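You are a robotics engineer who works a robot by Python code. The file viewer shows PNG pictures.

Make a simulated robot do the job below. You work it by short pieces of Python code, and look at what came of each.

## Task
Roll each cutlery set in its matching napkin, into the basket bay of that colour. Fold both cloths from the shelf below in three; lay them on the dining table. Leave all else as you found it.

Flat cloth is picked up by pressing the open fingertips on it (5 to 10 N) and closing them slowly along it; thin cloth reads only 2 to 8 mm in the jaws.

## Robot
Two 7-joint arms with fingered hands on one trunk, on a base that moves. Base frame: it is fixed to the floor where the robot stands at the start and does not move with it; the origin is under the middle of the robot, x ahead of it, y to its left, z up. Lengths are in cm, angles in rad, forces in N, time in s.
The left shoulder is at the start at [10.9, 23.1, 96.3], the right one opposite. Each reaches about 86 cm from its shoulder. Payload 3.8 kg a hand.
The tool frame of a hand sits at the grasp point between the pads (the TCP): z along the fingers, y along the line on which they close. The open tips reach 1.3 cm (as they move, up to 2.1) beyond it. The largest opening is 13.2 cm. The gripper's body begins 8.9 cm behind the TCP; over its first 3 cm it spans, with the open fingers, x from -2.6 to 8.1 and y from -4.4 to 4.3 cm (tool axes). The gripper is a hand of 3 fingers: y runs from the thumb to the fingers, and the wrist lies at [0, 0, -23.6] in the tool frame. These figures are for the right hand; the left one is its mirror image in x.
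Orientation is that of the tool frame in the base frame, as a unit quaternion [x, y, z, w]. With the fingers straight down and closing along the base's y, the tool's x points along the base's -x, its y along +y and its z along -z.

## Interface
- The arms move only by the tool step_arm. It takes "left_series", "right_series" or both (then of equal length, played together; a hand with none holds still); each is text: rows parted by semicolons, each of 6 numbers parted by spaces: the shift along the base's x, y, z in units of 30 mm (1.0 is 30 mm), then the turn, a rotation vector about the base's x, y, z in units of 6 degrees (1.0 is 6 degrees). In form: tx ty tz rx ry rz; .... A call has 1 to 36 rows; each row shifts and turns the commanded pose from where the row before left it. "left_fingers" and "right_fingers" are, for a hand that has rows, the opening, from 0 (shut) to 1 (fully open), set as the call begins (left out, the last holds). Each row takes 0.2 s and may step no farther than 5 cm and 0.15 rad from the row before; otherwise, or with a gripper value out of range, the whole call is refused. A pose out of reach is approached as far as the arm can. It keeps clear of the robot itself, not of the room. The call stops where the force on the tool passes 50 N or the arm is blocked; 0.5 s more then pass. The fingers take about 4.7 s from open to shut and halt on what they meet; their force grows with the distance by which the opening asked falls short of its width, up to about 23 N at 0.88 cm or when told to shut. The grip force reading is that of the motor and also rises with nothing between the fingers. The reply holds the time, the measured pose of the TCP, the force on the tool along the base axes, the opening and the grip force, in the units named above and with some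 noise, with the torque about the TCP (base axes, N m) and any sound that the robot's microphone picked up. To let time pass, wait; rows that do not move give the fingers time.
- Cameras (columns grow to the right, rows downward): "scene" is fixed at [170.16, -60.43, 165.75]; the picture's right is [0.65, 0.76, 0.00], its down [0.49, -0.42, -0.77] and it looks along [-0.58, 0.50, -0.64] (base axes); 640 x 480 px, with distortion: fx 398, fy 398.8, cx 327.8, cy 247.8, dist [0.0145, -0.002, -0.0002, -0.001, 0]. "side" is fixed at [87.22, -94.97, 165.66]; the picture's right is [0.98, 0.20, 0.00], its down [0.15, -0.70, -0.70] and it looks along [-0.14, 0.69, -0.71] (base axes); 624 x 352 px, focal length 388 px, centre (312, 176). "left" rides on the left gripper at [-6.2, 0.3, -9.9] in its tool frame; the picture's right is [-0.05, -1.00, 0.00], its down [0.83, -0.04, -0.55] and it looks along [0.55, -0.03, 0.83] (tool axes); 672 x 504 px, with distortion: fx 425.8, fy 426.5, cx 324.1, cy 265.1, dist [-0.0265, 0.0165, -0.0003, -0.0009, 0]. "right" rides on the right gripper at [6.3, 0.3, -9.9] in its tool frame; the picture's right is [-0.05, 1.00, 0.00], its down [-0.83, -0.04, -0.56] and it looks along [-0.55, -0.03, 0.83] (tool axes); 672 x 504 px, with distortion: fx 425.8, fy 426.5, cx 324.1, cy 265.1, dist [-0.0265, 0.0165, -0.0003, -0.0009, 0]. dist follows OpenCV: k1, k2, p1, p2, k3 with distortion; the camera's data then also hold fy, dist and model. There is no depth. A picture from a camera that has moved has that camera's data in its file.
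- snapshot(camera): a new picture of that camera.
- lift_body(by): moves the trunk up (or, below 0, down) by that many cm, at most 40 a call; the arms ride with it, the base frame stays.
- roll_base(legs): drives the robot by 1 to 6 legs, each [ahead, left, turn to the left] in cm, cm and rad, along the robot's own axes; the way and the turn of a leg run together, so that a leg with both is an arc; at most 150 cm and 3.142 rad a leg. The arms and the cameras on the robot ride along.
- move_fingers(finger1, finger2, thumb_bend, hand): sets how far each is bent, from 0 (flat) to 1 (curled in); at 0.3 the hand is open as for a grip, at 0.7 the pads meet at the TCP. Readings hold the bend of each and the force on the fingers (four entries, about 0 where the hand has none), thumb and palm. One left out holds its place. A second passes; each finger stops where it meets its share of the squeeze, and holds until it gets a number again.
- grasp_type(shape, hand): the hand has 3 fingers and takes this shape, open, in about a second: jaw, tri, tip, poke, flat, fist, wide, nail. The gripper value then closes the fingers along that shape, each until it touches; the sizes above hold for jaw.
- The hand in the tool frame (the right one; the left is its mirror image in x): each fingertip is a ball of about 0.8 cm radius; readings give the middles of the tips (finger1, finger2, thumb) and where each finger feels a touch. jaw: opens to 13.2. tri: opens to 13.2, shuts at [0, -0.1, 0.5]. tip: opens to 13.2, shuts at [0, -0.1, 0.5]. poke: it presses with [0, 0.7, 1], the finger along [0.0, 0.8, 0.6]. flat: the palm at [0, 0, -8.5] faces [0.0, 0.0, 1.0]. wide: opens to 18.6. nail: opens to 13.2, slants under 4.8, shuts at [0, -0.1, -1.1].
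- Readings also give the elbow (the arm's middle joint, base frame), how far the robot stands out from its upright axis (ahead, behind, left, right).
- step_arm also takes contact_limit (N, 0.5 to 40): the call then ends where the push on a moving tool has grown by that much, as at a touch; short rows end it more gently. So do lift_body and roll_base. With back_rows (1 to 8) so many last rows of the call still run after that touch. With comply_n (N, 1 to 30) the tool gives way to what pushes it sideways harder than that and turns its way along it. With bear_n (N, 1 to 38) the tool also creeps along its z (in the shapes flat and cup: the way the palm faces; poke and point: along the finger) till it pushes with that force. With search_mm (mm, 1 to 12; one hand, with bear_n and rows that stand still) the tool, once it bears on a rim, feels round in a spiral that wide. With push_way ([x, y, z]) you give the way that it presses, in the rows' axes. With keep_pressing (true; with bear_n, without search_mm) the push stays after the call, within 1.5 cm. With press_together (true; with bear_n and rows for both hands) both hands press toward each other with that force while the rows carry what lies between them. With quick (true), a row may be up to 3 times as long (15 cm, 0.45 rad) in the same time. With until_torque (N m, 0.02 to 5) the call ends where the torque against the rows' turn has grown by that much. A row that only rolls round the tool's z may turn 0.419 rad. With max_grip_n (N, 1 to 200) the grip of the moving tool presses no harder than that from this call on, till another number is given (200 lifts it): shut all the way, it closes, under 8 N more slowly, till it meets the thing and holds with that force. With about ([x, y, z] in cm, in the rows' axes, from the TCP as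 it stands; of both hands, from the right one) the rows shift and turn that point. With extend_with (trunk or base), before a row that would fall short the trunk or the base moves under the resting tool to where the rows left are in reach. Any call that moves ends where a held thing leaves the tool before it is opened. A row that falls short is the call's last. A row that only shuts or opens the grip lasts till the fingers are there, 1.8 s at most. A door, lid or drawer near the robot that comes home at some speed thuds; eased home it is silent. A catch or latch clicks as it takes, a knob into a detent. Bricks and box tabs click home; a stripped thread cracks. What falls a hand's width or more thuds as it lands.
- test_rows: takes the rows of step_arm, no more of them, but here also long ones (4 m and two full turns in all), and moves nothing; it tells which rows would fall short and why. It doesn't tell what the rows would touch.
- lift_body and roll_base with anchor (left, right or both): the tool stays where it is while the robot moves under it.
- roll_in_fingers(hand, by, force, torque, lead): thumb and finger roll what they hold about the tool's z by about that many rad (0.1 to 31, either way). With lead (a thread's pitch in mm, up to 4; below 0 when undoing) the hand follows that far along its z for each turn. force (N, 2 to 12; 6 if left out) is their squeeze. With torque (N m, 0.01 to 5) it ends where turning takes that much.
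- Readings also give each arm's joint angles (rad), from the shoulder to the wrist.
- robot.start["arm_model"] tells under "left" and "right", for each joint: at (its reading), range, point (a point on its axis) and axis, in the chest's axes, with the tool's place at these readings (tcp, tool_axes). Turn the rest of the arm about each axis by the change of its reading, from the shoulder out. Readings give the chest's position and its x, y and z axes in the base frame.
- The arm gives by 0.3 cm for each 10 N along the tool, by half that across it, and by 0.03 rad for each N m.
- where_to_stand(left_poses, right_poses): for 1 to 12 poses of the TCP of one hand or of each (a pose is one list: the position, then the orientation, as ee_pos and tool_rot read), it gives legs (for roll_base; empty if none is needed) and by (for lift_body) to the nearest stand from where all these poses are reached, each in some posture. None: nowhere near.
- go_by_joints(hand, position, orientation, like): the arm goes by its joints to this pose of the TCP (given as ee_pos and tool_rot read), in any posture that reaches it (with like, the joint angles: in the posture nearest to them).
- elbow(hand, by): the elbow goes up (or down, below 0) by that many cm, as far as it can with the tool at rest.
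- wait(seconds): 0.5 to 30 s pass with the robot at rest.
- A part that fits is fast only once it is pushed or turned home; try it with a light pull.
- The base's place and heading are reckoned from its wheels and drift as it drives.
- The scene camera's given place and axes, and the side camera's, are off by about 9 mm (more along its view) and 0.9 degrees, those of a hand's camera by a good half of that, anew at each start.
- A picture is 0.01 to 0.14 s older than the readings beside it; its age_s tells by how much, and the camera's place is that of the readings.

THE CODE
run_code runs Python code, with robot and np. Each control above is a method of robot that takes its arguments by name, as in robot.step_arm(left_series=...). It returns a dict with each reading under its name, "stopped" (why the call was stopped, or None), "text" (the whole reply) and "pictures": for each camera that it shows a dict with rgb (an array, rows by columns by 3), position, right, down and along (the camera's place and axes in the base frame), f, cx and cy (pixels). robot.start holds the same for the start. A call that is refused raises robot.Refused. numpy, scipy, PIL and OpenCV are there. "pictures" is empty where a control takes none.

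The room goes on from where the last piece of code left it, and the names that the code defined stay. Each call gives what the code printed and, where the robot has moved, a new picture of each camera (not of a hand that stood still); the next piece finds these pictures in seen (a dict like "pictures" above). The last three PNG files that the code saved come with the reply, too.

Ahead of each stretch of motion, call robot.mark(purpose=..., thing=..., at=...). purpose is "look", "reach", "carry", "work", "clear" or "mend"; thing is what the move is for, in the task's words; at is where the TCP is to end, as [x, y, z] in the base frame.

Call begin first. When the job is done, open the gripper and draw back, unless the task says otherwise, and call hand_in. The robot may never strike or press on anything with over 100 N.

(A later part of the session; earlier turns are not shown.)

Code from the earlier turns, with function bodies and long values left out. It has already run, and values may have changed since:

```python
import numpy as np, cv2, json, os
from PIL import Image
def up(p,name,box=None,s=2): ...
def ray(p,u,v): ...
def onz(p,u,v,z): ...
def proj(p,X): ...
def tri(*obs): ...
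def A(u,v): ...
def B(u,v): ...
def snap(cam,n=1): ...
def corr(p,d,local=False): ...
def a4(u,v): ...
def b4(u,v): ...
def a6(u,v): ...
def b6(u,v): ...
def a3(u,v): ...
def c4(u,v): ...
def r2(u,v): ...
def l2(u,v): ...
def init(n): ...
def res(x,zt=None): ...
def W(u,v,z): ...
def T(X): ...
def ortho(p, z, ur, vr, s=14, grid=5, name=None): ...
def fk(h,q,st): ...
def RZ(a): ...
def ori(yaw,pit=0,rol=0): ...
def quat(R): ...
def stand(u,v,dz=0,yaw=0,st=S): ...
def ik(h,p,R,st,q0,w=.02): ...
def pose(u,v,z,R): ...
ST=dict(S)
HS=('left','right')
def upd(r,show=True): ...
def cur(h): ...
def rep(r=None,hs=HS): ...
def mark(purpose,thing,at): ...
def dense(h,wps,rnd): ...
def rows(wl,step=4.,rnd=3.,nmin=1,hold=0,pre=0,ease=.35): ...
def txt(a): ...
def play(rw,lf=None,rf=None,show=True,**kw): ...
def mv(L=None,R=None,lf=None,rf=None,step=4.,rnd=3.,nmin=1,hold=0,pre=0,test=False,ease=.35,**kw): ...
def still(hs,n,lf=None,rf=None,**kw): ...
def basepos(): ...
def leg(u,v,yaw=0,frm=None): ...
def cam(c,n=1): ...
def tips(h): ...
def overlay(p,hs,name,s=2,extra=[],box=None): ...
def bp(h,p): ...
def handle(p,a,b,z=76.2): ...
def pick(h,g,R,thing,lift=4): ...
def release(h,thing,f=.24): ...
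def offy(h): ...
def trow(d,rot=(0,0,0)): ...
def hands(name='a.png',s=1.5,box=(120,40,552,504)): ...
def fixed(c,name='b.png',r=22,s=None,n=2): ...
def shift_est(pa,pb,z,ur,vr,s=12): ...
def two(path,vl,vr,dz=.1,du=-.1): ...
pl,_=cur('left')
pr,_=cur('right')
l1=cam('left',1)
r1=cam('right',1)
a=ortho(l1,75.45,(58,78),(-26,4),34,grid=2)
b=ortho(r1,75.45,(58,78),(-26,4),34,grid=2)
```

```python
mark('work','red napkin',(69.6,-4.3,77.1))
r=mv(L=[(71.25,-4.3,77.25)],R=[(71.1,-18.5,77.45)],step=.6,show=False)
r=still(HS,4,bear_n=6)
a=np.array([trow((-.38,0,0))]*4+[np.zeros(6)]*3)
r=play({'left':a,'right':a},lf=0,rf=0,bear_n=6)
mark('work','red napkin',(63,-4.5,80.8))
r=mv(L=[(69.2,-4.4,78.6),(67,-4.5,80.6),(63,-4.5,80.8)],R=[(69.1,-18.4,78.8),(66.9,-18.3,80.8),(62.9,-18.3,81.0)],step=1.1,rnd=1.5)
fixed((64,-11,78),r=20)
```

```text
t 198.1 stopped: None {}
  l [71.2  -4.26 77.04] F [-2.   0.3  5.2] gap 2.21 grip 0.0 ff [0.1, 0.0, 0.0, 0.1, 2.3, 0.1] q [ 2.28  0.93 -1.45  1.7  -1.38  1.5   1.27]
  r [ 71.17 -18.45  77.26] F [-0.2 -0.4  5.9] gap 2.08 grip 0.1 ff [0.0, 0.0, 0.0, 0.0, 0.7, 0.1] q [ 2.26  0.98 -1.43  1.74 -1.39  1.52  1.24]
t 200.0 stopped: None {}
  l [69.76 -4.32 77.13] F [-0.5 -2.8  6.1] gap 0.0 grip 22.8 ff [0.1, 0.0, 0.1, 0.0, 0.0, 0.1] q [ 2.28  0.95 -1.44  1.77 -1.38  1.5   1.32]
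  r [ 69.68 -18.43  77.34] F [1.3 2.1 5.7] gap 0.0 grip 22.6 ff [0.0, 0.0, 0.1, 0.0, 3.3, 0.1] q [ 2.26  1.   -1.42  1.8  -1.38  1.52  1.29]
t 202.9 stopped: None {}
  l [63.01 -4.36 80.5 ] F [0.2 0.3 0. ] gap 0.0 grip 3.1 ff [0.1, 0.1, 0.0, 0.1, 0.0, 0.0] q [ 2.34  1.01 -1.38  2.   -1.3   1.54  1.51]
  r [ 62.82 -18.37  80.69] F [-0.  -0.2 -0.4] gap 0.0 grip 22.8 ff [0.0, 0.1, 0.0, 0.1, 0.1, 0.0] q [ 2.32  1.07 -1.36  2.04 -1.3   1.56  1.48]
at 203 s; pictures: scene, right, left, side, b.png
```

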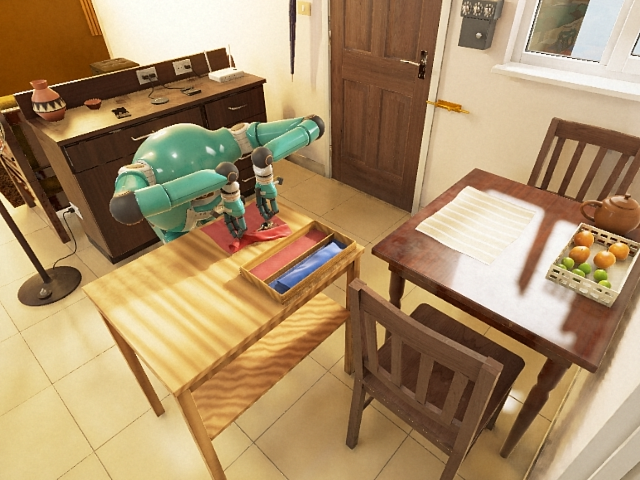

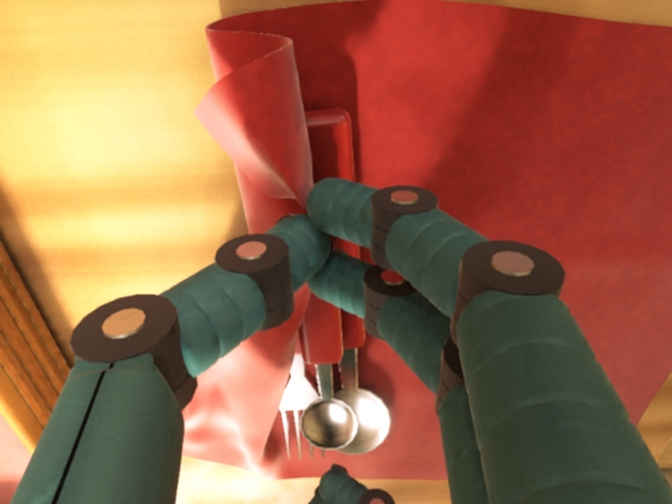

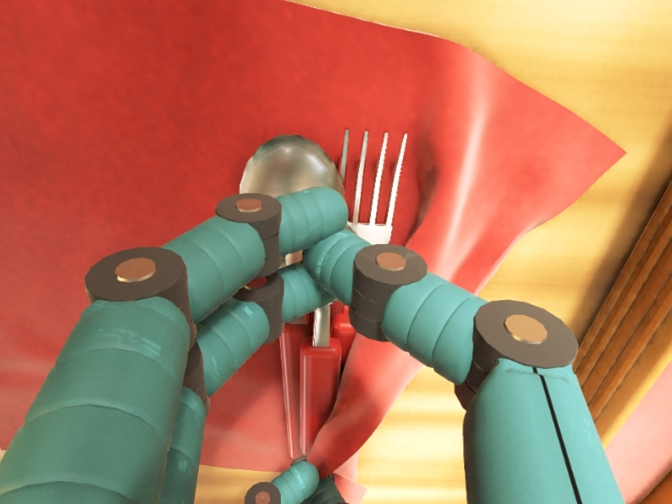

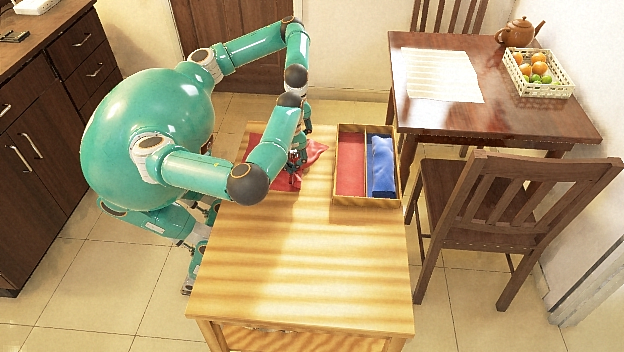

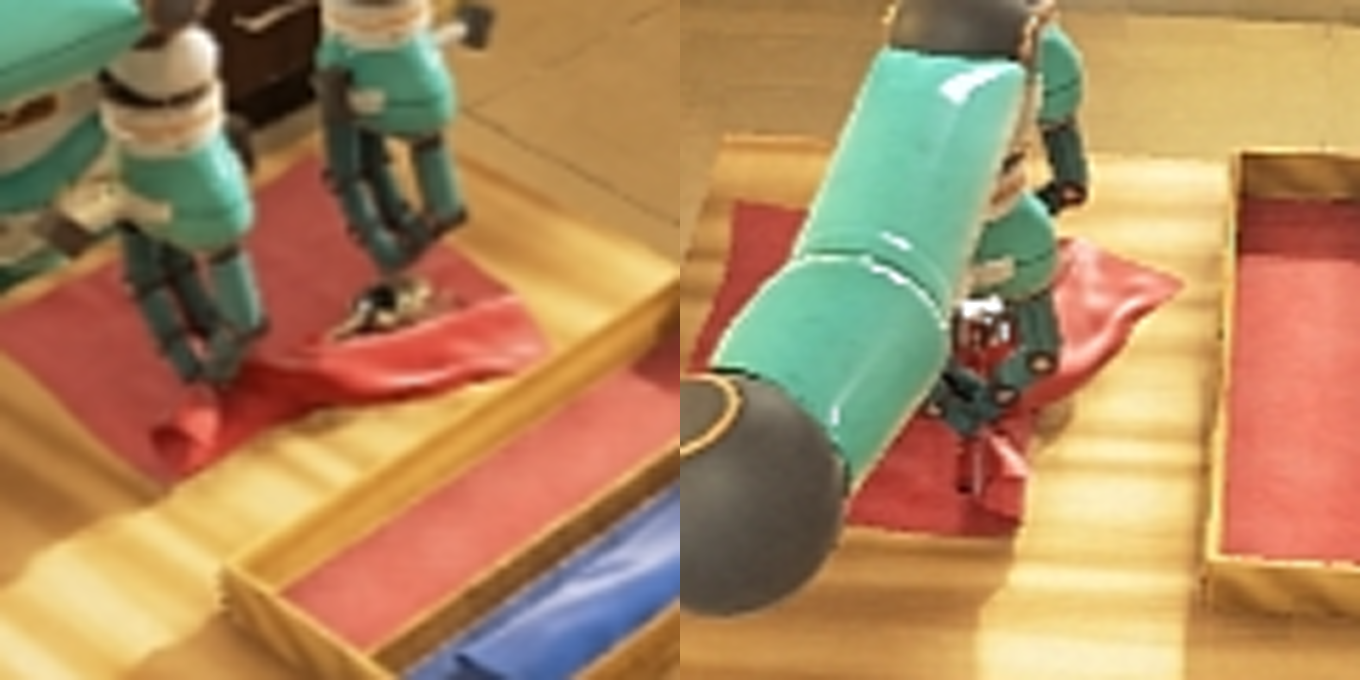

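```python
l1=cam('left',2);r1=cam('right',2);s1=cam('side',3);c1=cam('scene',3)
ims=[ortho(p,76,(56,78),(-22,6),24,grid=2) for p in(l1,r1,s1,c1)]
Image.fromarray(np.vstack([np.hstack(ims[:2]),np.hstack(ims[2:])])).save('a.png')
up(l1,'b.png',(280,0,672,504),2.5)
```

```text
at 203 s; pictures: a.png, b.png
```

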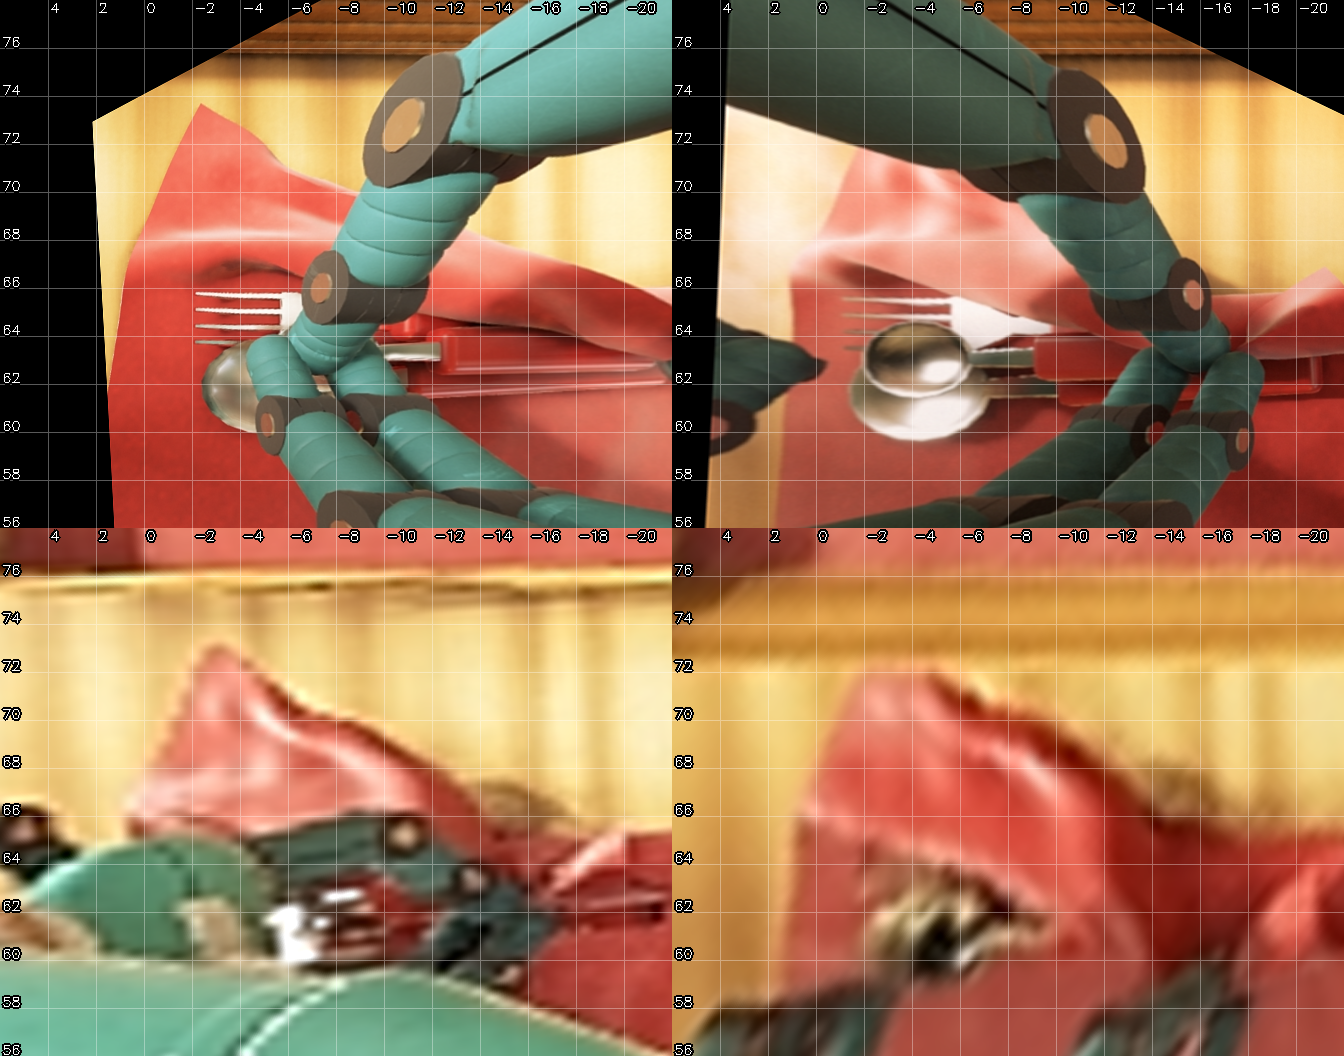

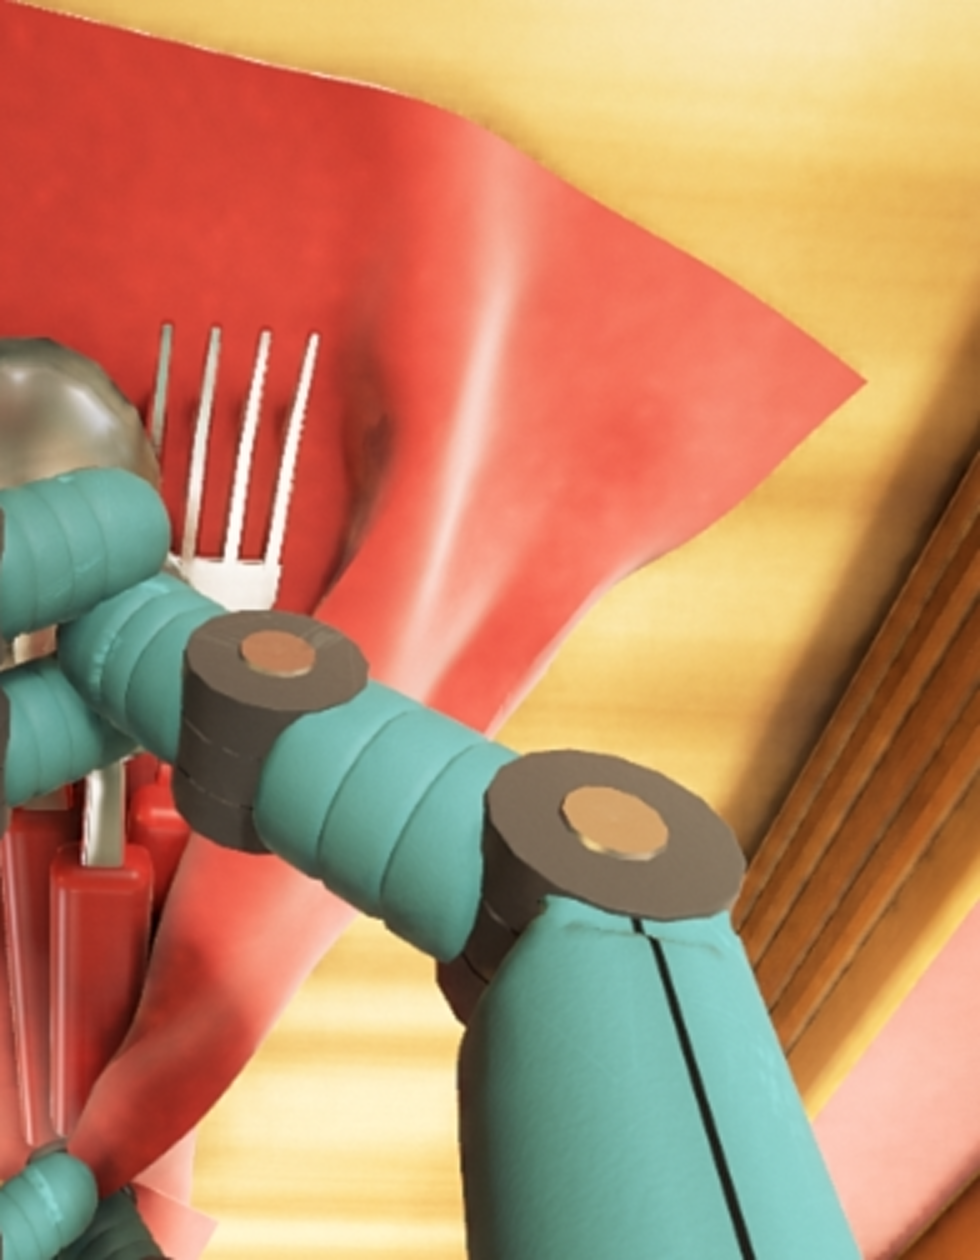

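```python
mark('mend','red napkin',(69.5,-4.2,77.2))
r=mv(L=[((66,-4.3,81.2),ori(-15)),((69.4,-4.2,80),ori(-30))],R=[(65.5,-18,80.3),(67,-17.8,79.3)],lf=.21,step=2.5,nmin=6)
l1=cam('left',2);ortho(l1,75.9,(60,78),(-14,6),44,grid=2,name='a.png')
print([T(x).round(1) for x in tips('left')])
```

```text
t 205.4 stopped: None {}
  l [69.35 -4.24 79.98] F [ 0.   0.1 -0.1] gap 2.69 grip 0.1 ff [0.1, 0.0, 0.0, 0.0, 0.0, 0.0] q [ 2.3   0.95 -1.38  1.76 -1.35  1.58  0.8 ]
  r [ 66.97 -17.79  79.27] F [-0.2 -0.6 -0.3] gap 0.0 grip 22.8 ff [0.0, 0.0, 0.1, 0.0, 0.0, 0.0] q [ 2.3   1.01 -1.4   1.88 -1.34  1.54  1.37]
[array([68. , -2.1, 79.4]), array([66.8, -4.2, 79.4]), array([71.3, -5.4, 79.6])]
at 205 s; pictures: scene, right, left, side, a.png
```

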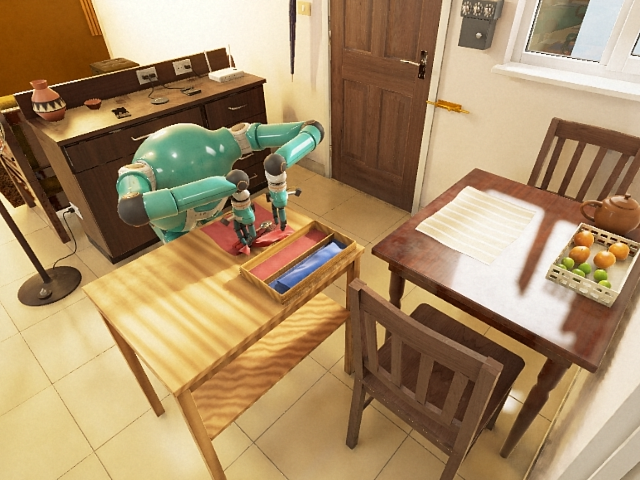

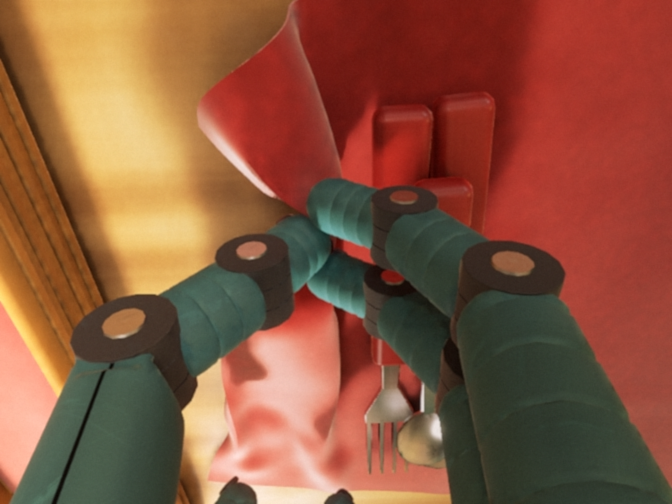

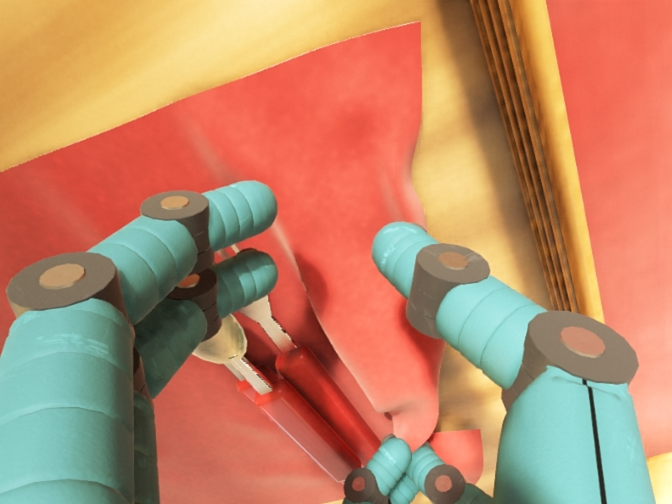

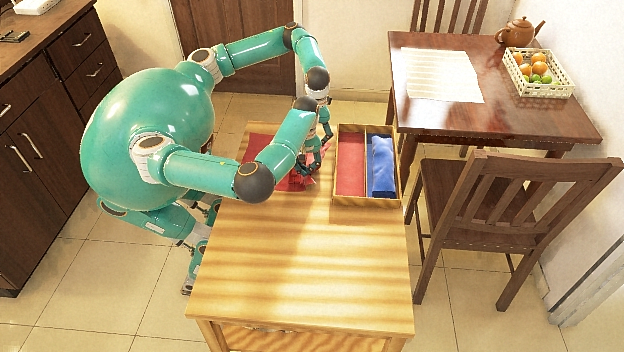

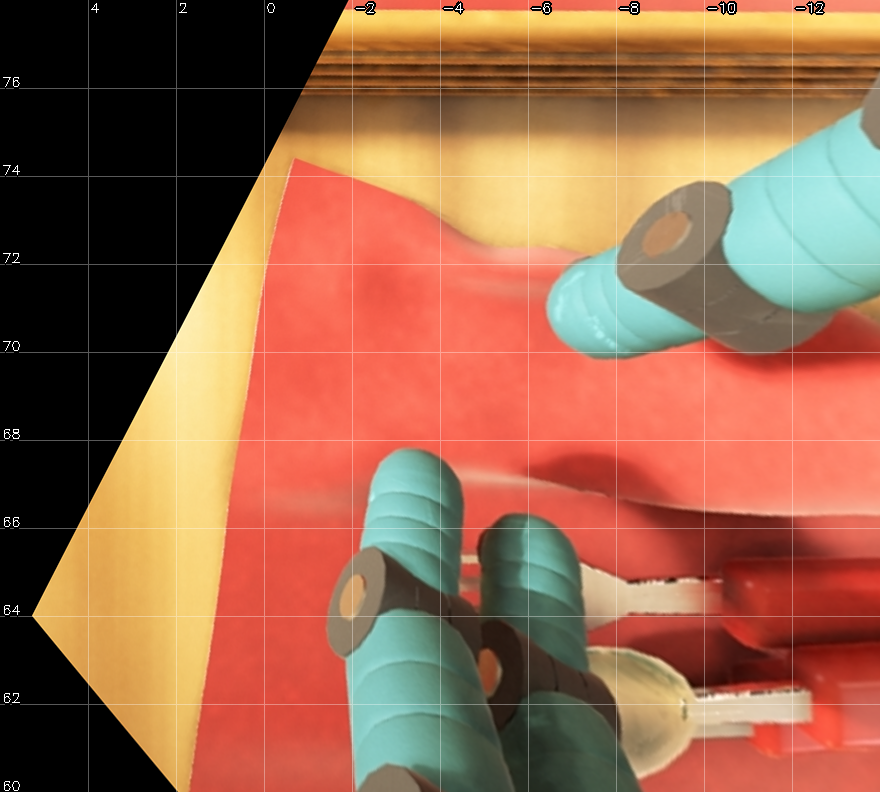

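```python
mark('mend','red napkin',(69.3,-4.2,77.1))
r=mv(L=[((70.55,-4.0,78.5),ori(-14)),((70.6,-4.0,77.25),ori(-14))],step=2,rnd=.5,show=False)
r=still(['left'],4,bear_n=7)
a=np.array([trow((-.3,-.05,0))]*4+[np.zeros(6)]*4)
r=play({'left':a},lf=0,bear_n=7);print(ST['left_fingertips'])
mark('work','red napkin',(67.3,-3.8,79.2))
r=mv(L=[((69,-4.1,78.3),ori(-10)),((67.3,-3.8,79.2),ori(-4))],step=1.1,rnd=1)
```

```text
t 208.2 stopped: None {}
  l [70.56 -4.01 77.05] F [-1.1  1.2  7.6] gap 2.74 grip 0.1 ff [0.0, 0.0, 0.0, 0.1, 0.4, 0.1] q [ 2.26  0.93 -1.41  1.73 -1.4   1.54  1.05]
t 210.3 stopped: None {}
  l [69.43 -4.2  77.1 ] F [0.4 1.  6.7] gap 0.0 grip 23.0 ff [0.0, 0.0, 0.0, 0.1, 2.1, 0.0] q [ 2.26  0.94 -1.4   1.78 -1.4   1.53  1.09]
[[-1.21, 0.21, 0.5], [1.22, 0.45, 0.55], [-0.02, -0.8, 0.51]]
t 212.2 stopped: None {}
  l [67.32 -3.8  78.89] F [0.  0.1 0. ] gap 0.0 grip 23.5 ff [0.1, 0.0, 0.1, 0.1, 0.0, 0.0] q [ 2.29  0.98 -1.39  1.86 -1.36  1.55  1.32]
at 212 s; pictures: scene, left, side
```

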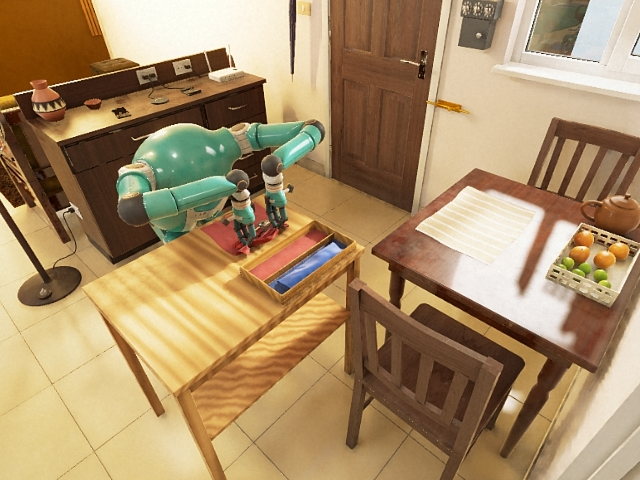

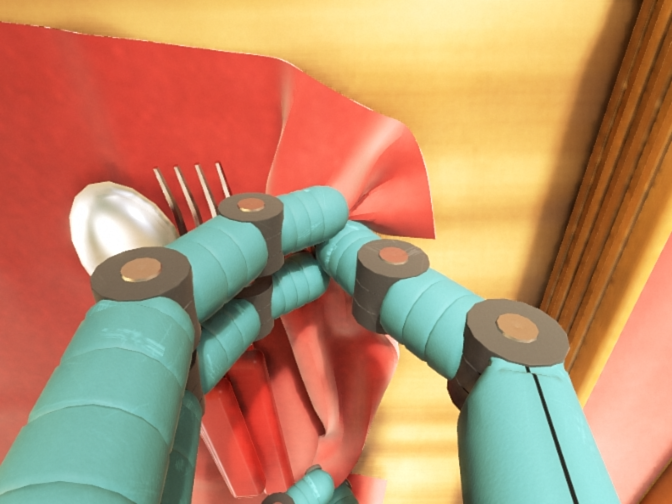

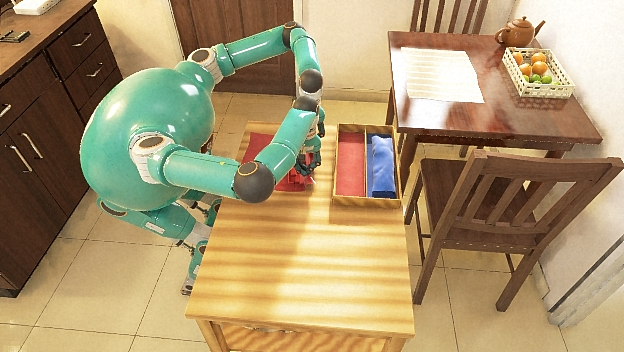

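```python
mark('work','red napkin',(58.6,-3.3,79.2))
r=mv(L=[((65.5,-3.4,80.6),ori(0)),((61,-3.3,80.4),ori(0)),((58.6,-3.3,79.2),ori(0))],R=[(65.4,-18.2,80.8),(61,-18.3,80.6),(58.6,-18.3,79.4)],step=1.1,rnd=1.5)
fixed((62,-11,78),r=20)
```

```text
t 215.1 stopped: None {}
  l [58.56 -3.3  79.12] F [ 0.  -0.8  0.1] gap 0.0 grip 22.5 ff [0.1, 0.0, 0.0, 0.1, 0.1, 0.0] q [ 2.33  1.05 -1.37  2.18 -1.31  1.5   1.64]
  r [ 58.6  -18.32  79.33] F [-0.3  0.5 -0.3] gap 0.0 grip 23.4 ff [0.0, 0.0, 0.1, 0.0, 0.0, 0.0] q [ 2.31  1.09 -1.35  2.19 -1.31  1.52  1.61]
at 215 s; pictures: scene, right, left, side, b.png
```

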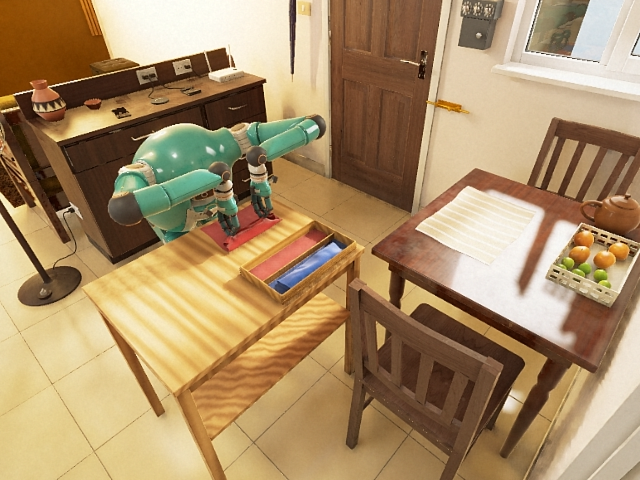

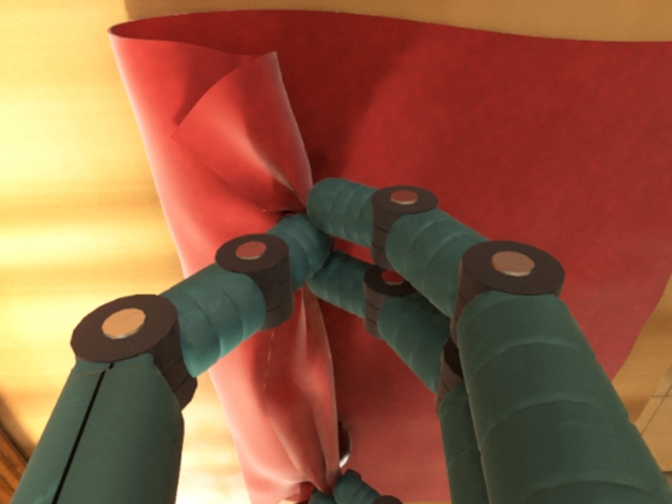

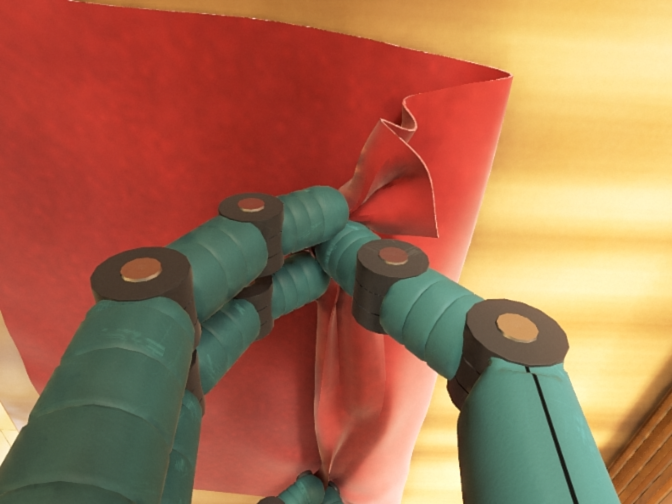

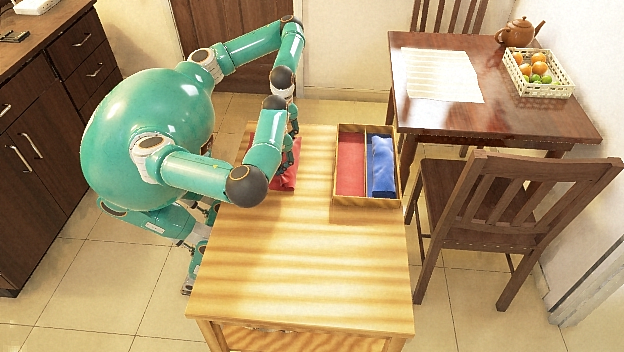

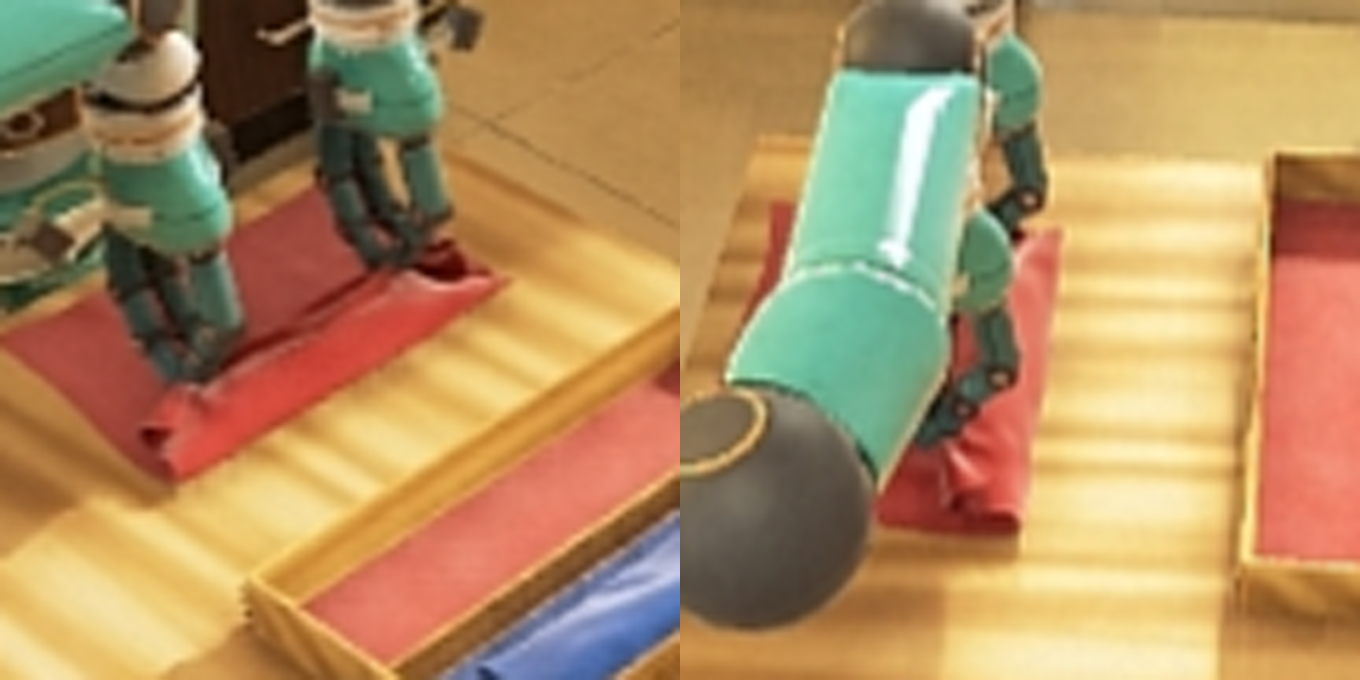

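```python
mark('clear','red napkin',(55,-4.2,84))
r=mv(L=[(58.0,-3.3,79.5)],R=[(58.0,-18.3,79.7)],lf=.19,rf=.19,nmin=4,show=False)
r=mv(L=[(56,-3.5,80.4),(55,-4.2,83.5)],R=[(56,-18.3,80.6),(55,-18.4,83.6)],step=2,rnd=1.5,show=False)
mark('reach','red napkin',(48,-4.2,83.5))
r=upd(robot.roll_base(legs=[leg(11.5,-11,-.5)]));print(basepos())
l1=cam('left',1);r1=cam('right',1)
a=ortho(l1,75.45,(40,68),(-26,4),22,grid=2);b=ortho(r1,75.45,(40,68),(-26,4),22,grid=2)
c=ortho(cam('side',2),76.5,(40,68),(-26,4),22,grid=2);d=ortho(cam('scene',2),76.5,(40,68),(-26,4),22,grid=2)
Image.fromarray(np.vstack([np.hstack([a,b]),np.hstack([c,d])])).save('a.png')
```

```text
t 218.9 stopped: None {}
  l [47.82 -4.19 83.49] F [-0.  -0.1 -0.1] gap 2.5 grip 0.1 ff [0.1, 0.1, 0.0, 0.1, 0.0, 0.0] q [ 2.42  1.03 -1.3   2.23 -1.18  1.55  1.74]
  r [ 47.77 -18.45  83.61] F [-0.3 -0.2 -0.4] gap 2.54 grip 0.1 ff [0.0, 0.0, 0.1, 0.1, 0.0, 0.1] q [ 2.41  1.11 -1.3   2.26 -1.17  1.55  1.7 ]
(array([ 11.81, -11.23]), np.float64(-0.22))
at 219 s; pictures: scene, right, left, side, a.png
```

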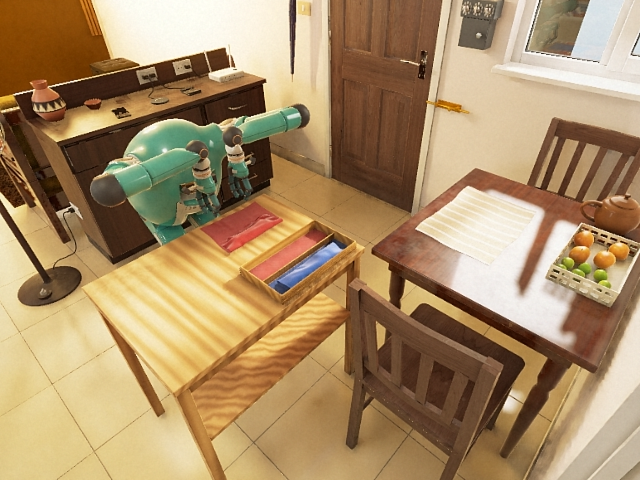

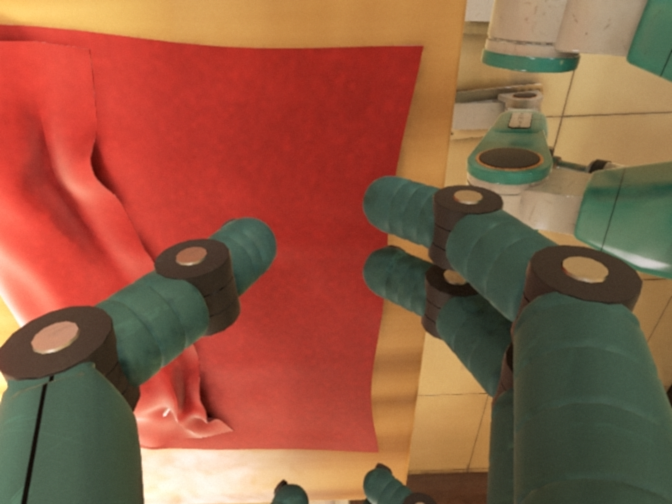

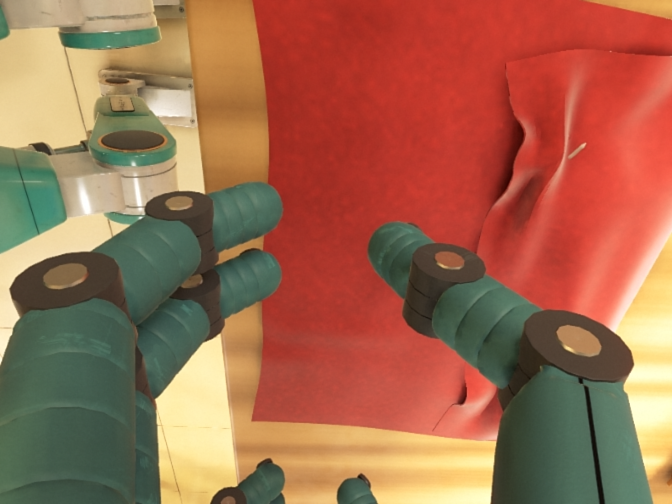

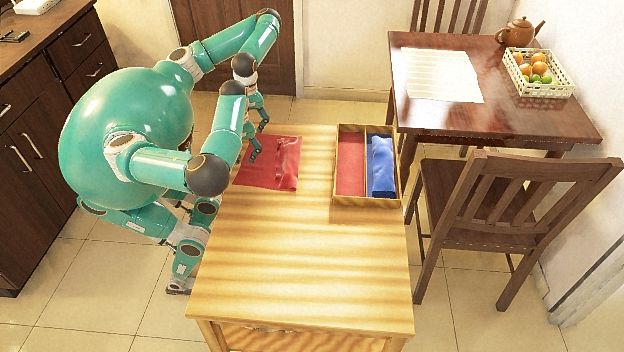

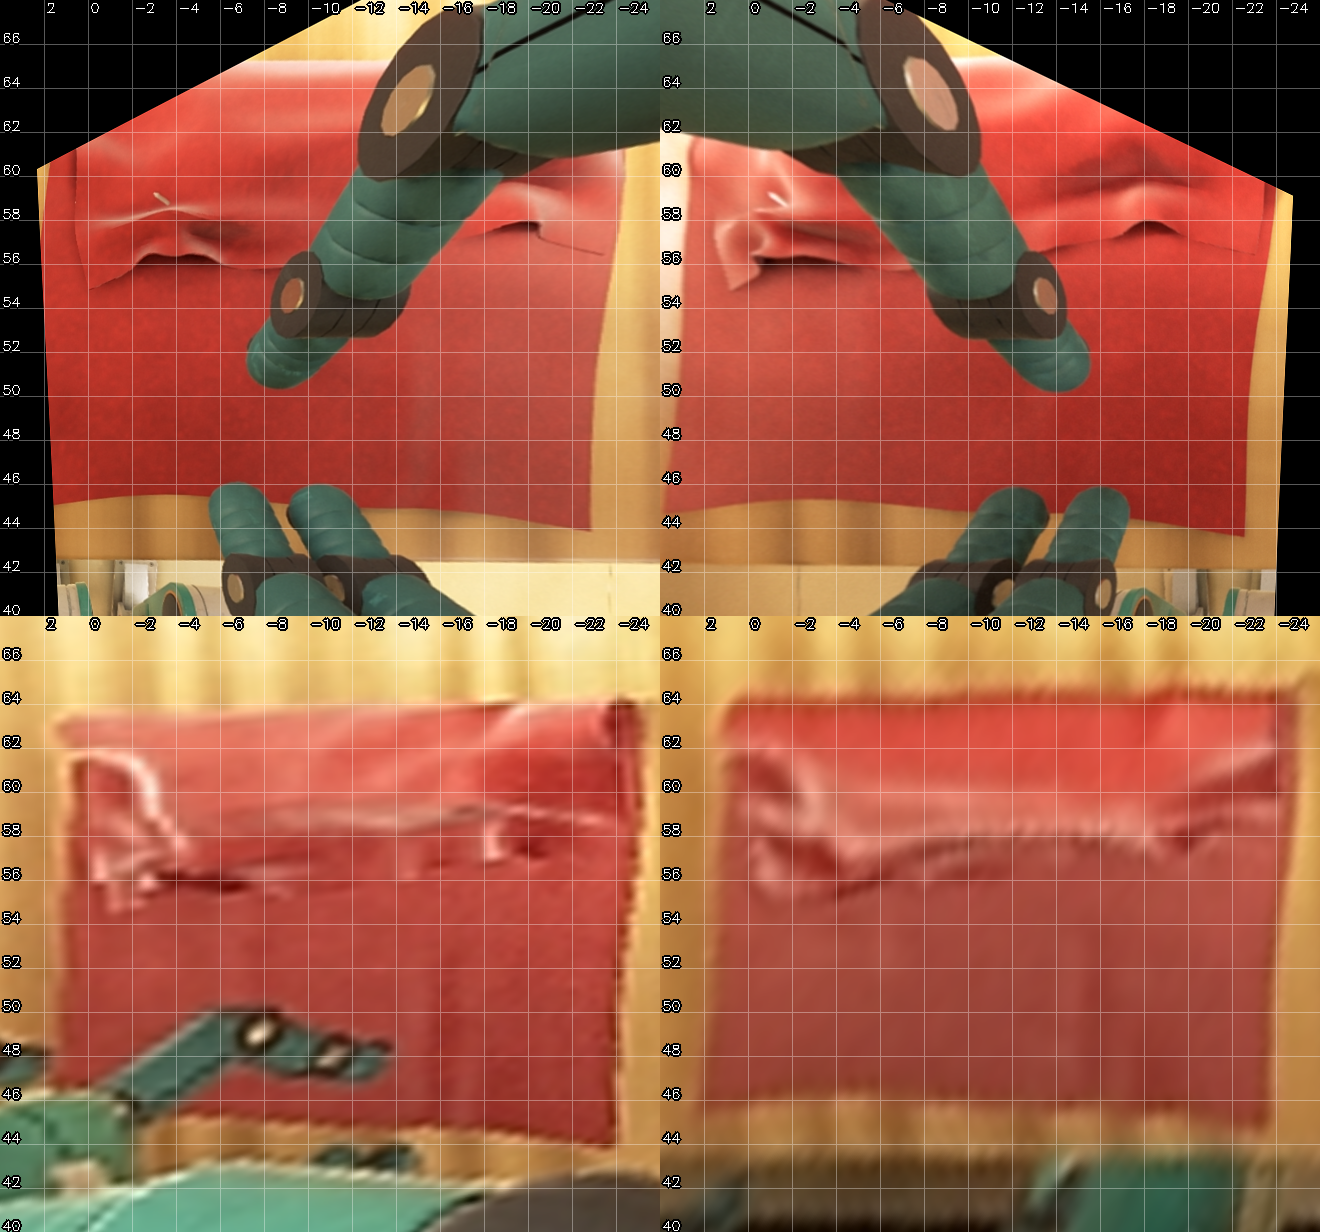

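```python
mark('reach','red napkin',(47.2,-3.8,77.1))
r=mv(L=[((47.3,-3.8,79.5),ori(0)),((47.25,-3.8,77.25),ori(0))],R=[((46.2,-17.7,79.5),ori(-6)),((46.05,-17.7,77.45),ori(-6))],step=2.6,show=False)
r=still(HS,4,bear_n=6)
mark('work','red napkin',(49,-4.2,80))
al=np.array([trow((.37,-.07,0))]*4+[np.zeros(6)]*3);ar=np.array([trow((.37,.03,0))]*4+[np.zeros(6)]*3)
r=play({'left':al,'right':ar},lf=0,rf=0,bear_n=6)
pl,_=cur('left');pr,_=cur('right')
r=mv(L=[(pl+[.1,-.1,2.8],ori(0))],R=[(pr+[.2,.1,2.8],ori(-3))],step=1,hold=1)
```

```text
t 221.2 stopped: None {}
  l [47.19 -3.85 77.14] F [0.1 0.4 5.7] gap 2.51 grip 0.1 ff [0.1, 0.7, 0.0, 0.0, 0.1, 0.1] q [ 2.3   1.01 -1.37  2.31 -1.36  1.47  1.8 ]
  r [ 46.01 -17.72  77.27] F [-0.5 -1.5  5. ] gap 2.58 grip 0.1 ff [0.8, 1.1, 0.1, 0.0, 3.2, 0.0] q [ 2.32  1.05 -1.38  2.37 -1.34  1.45  1.92]
t 223.1 stopped: None {}
  l [48.65 -4.12 77.16] F [ 0.1 -0.3  6. ] gap 0.0 grip 23.0 ff [0.0, 1.4, 0.1, 0.0, 0.0, 0.0] q [ 2.29  1.01 -1.37  2.26 -1.36  1.48  1.75]
  r [ 47.37 -17.5   77.46] F [-3.   0.   7.8] gap 0.0 grip 19.8 ff [2.0, 3.9, 0.0, 0.0, 0.5, 0.1] q [ 2.31  1.05 -1.38  2.32 -1.34  1.46  1.87]
t 224.7 stopped: None {}
  l [48.79 -4.23 79.78] F [-0.  -1.1 -0.1] gap 0.0 grip 23.1 ff [0.1, 0.0, 0.0, 0.0, 0.1, 0.0] q [ 2.33  1.02 -1.33  2.24 -1.29  1.52  1.74]
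  r [ 47.72 -17.5   79.89] F [-0.   0.5  0. ] gap 0.0 grip 23.2 ff [0.0, 0.0, 0.0, 0.0, 0.0, 0.1] q [ 2.35  1.05 -1.34  2.3  -1.28  1.51  1.82]
at 225 s; pictures: scene, right, left, side
```

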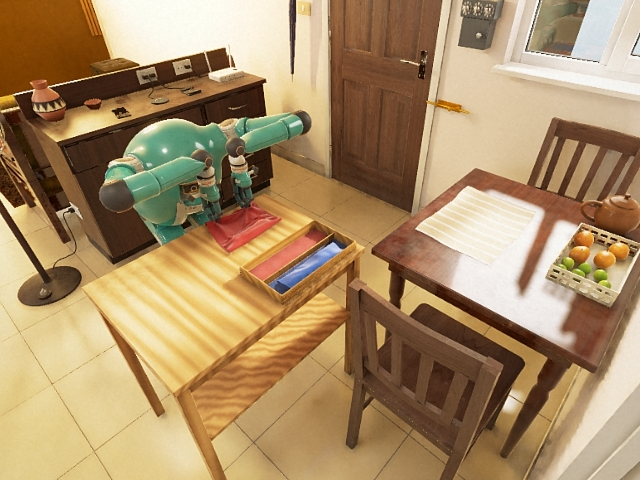

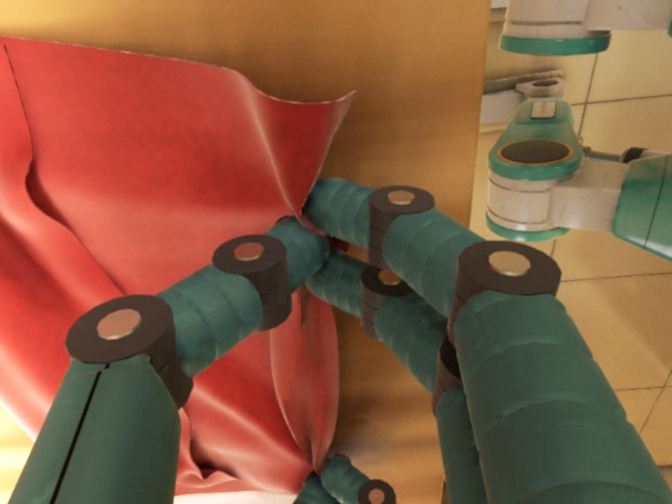

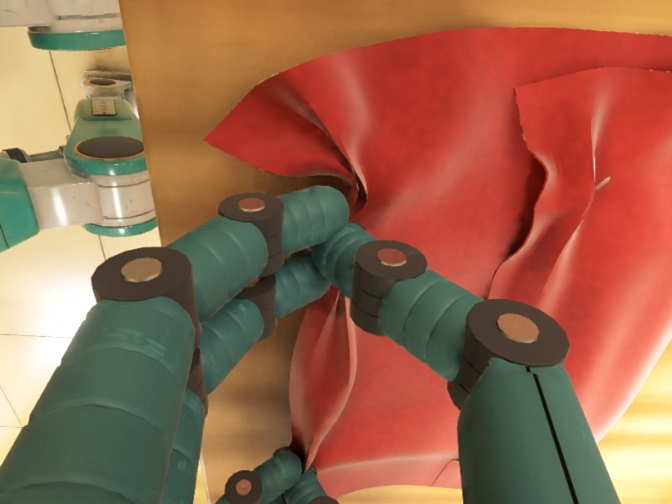

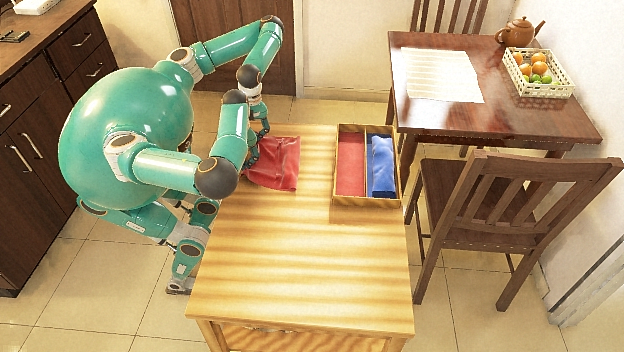

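```python
mark('work','red napkin',(69.2,-4.3,78.3))
al=[(51,83),(55.5,85.6),(61,85.4),(66,82.3),(68.4,80),(69.0,78.3)]
ar=[(50,83.6),(55.3,86.6),(61.3,86.4),(66.8,83.1),(69.4,80.4),(70.1,78.5)]
r=mv(L=[((u,-4.3,z),ori(0)) for u,z in al],R=[((u,-17.4,z),ori(3)) for u,z in ar],step=1.6,rnd=2.5)
fixed((64,-11,78),r=20)
l1=cam('left',1);r1=cam('right',1)
a=ortho(l1,76.8,(54,78),(-26,4),28,grid=2);b=ortho(r1,76.8,(54,78),(-26,4),28,grid=2);Image.fromarray(np.vstack([a,b])).save('a.png')
```

```text
t 230.3 stopped: None {}
  l [69.01 -4.31 78.25] F [-0.1 -0.3  0.2] gap 0.0 grip 22.9 ff [0.0, 0.0, 0.0, 0.0, 0.0, 0.0] q [ 2.26  0.85 -1.38  1.46 -1.42  1.6   1.12]
  r [ 70.06 -17.42  78.41] F [-0.3  0.  -0.2] gap 0.0 grip 23.1 ff [0.0, 0.1, 0.0, 0.0, 0.0, 0.1] q [ 2.25  0.85 -1.38  1.42 -1.42  1.61  1.01]
at 230 s; pictures: scene, right, left, side, b.png, a.png
```

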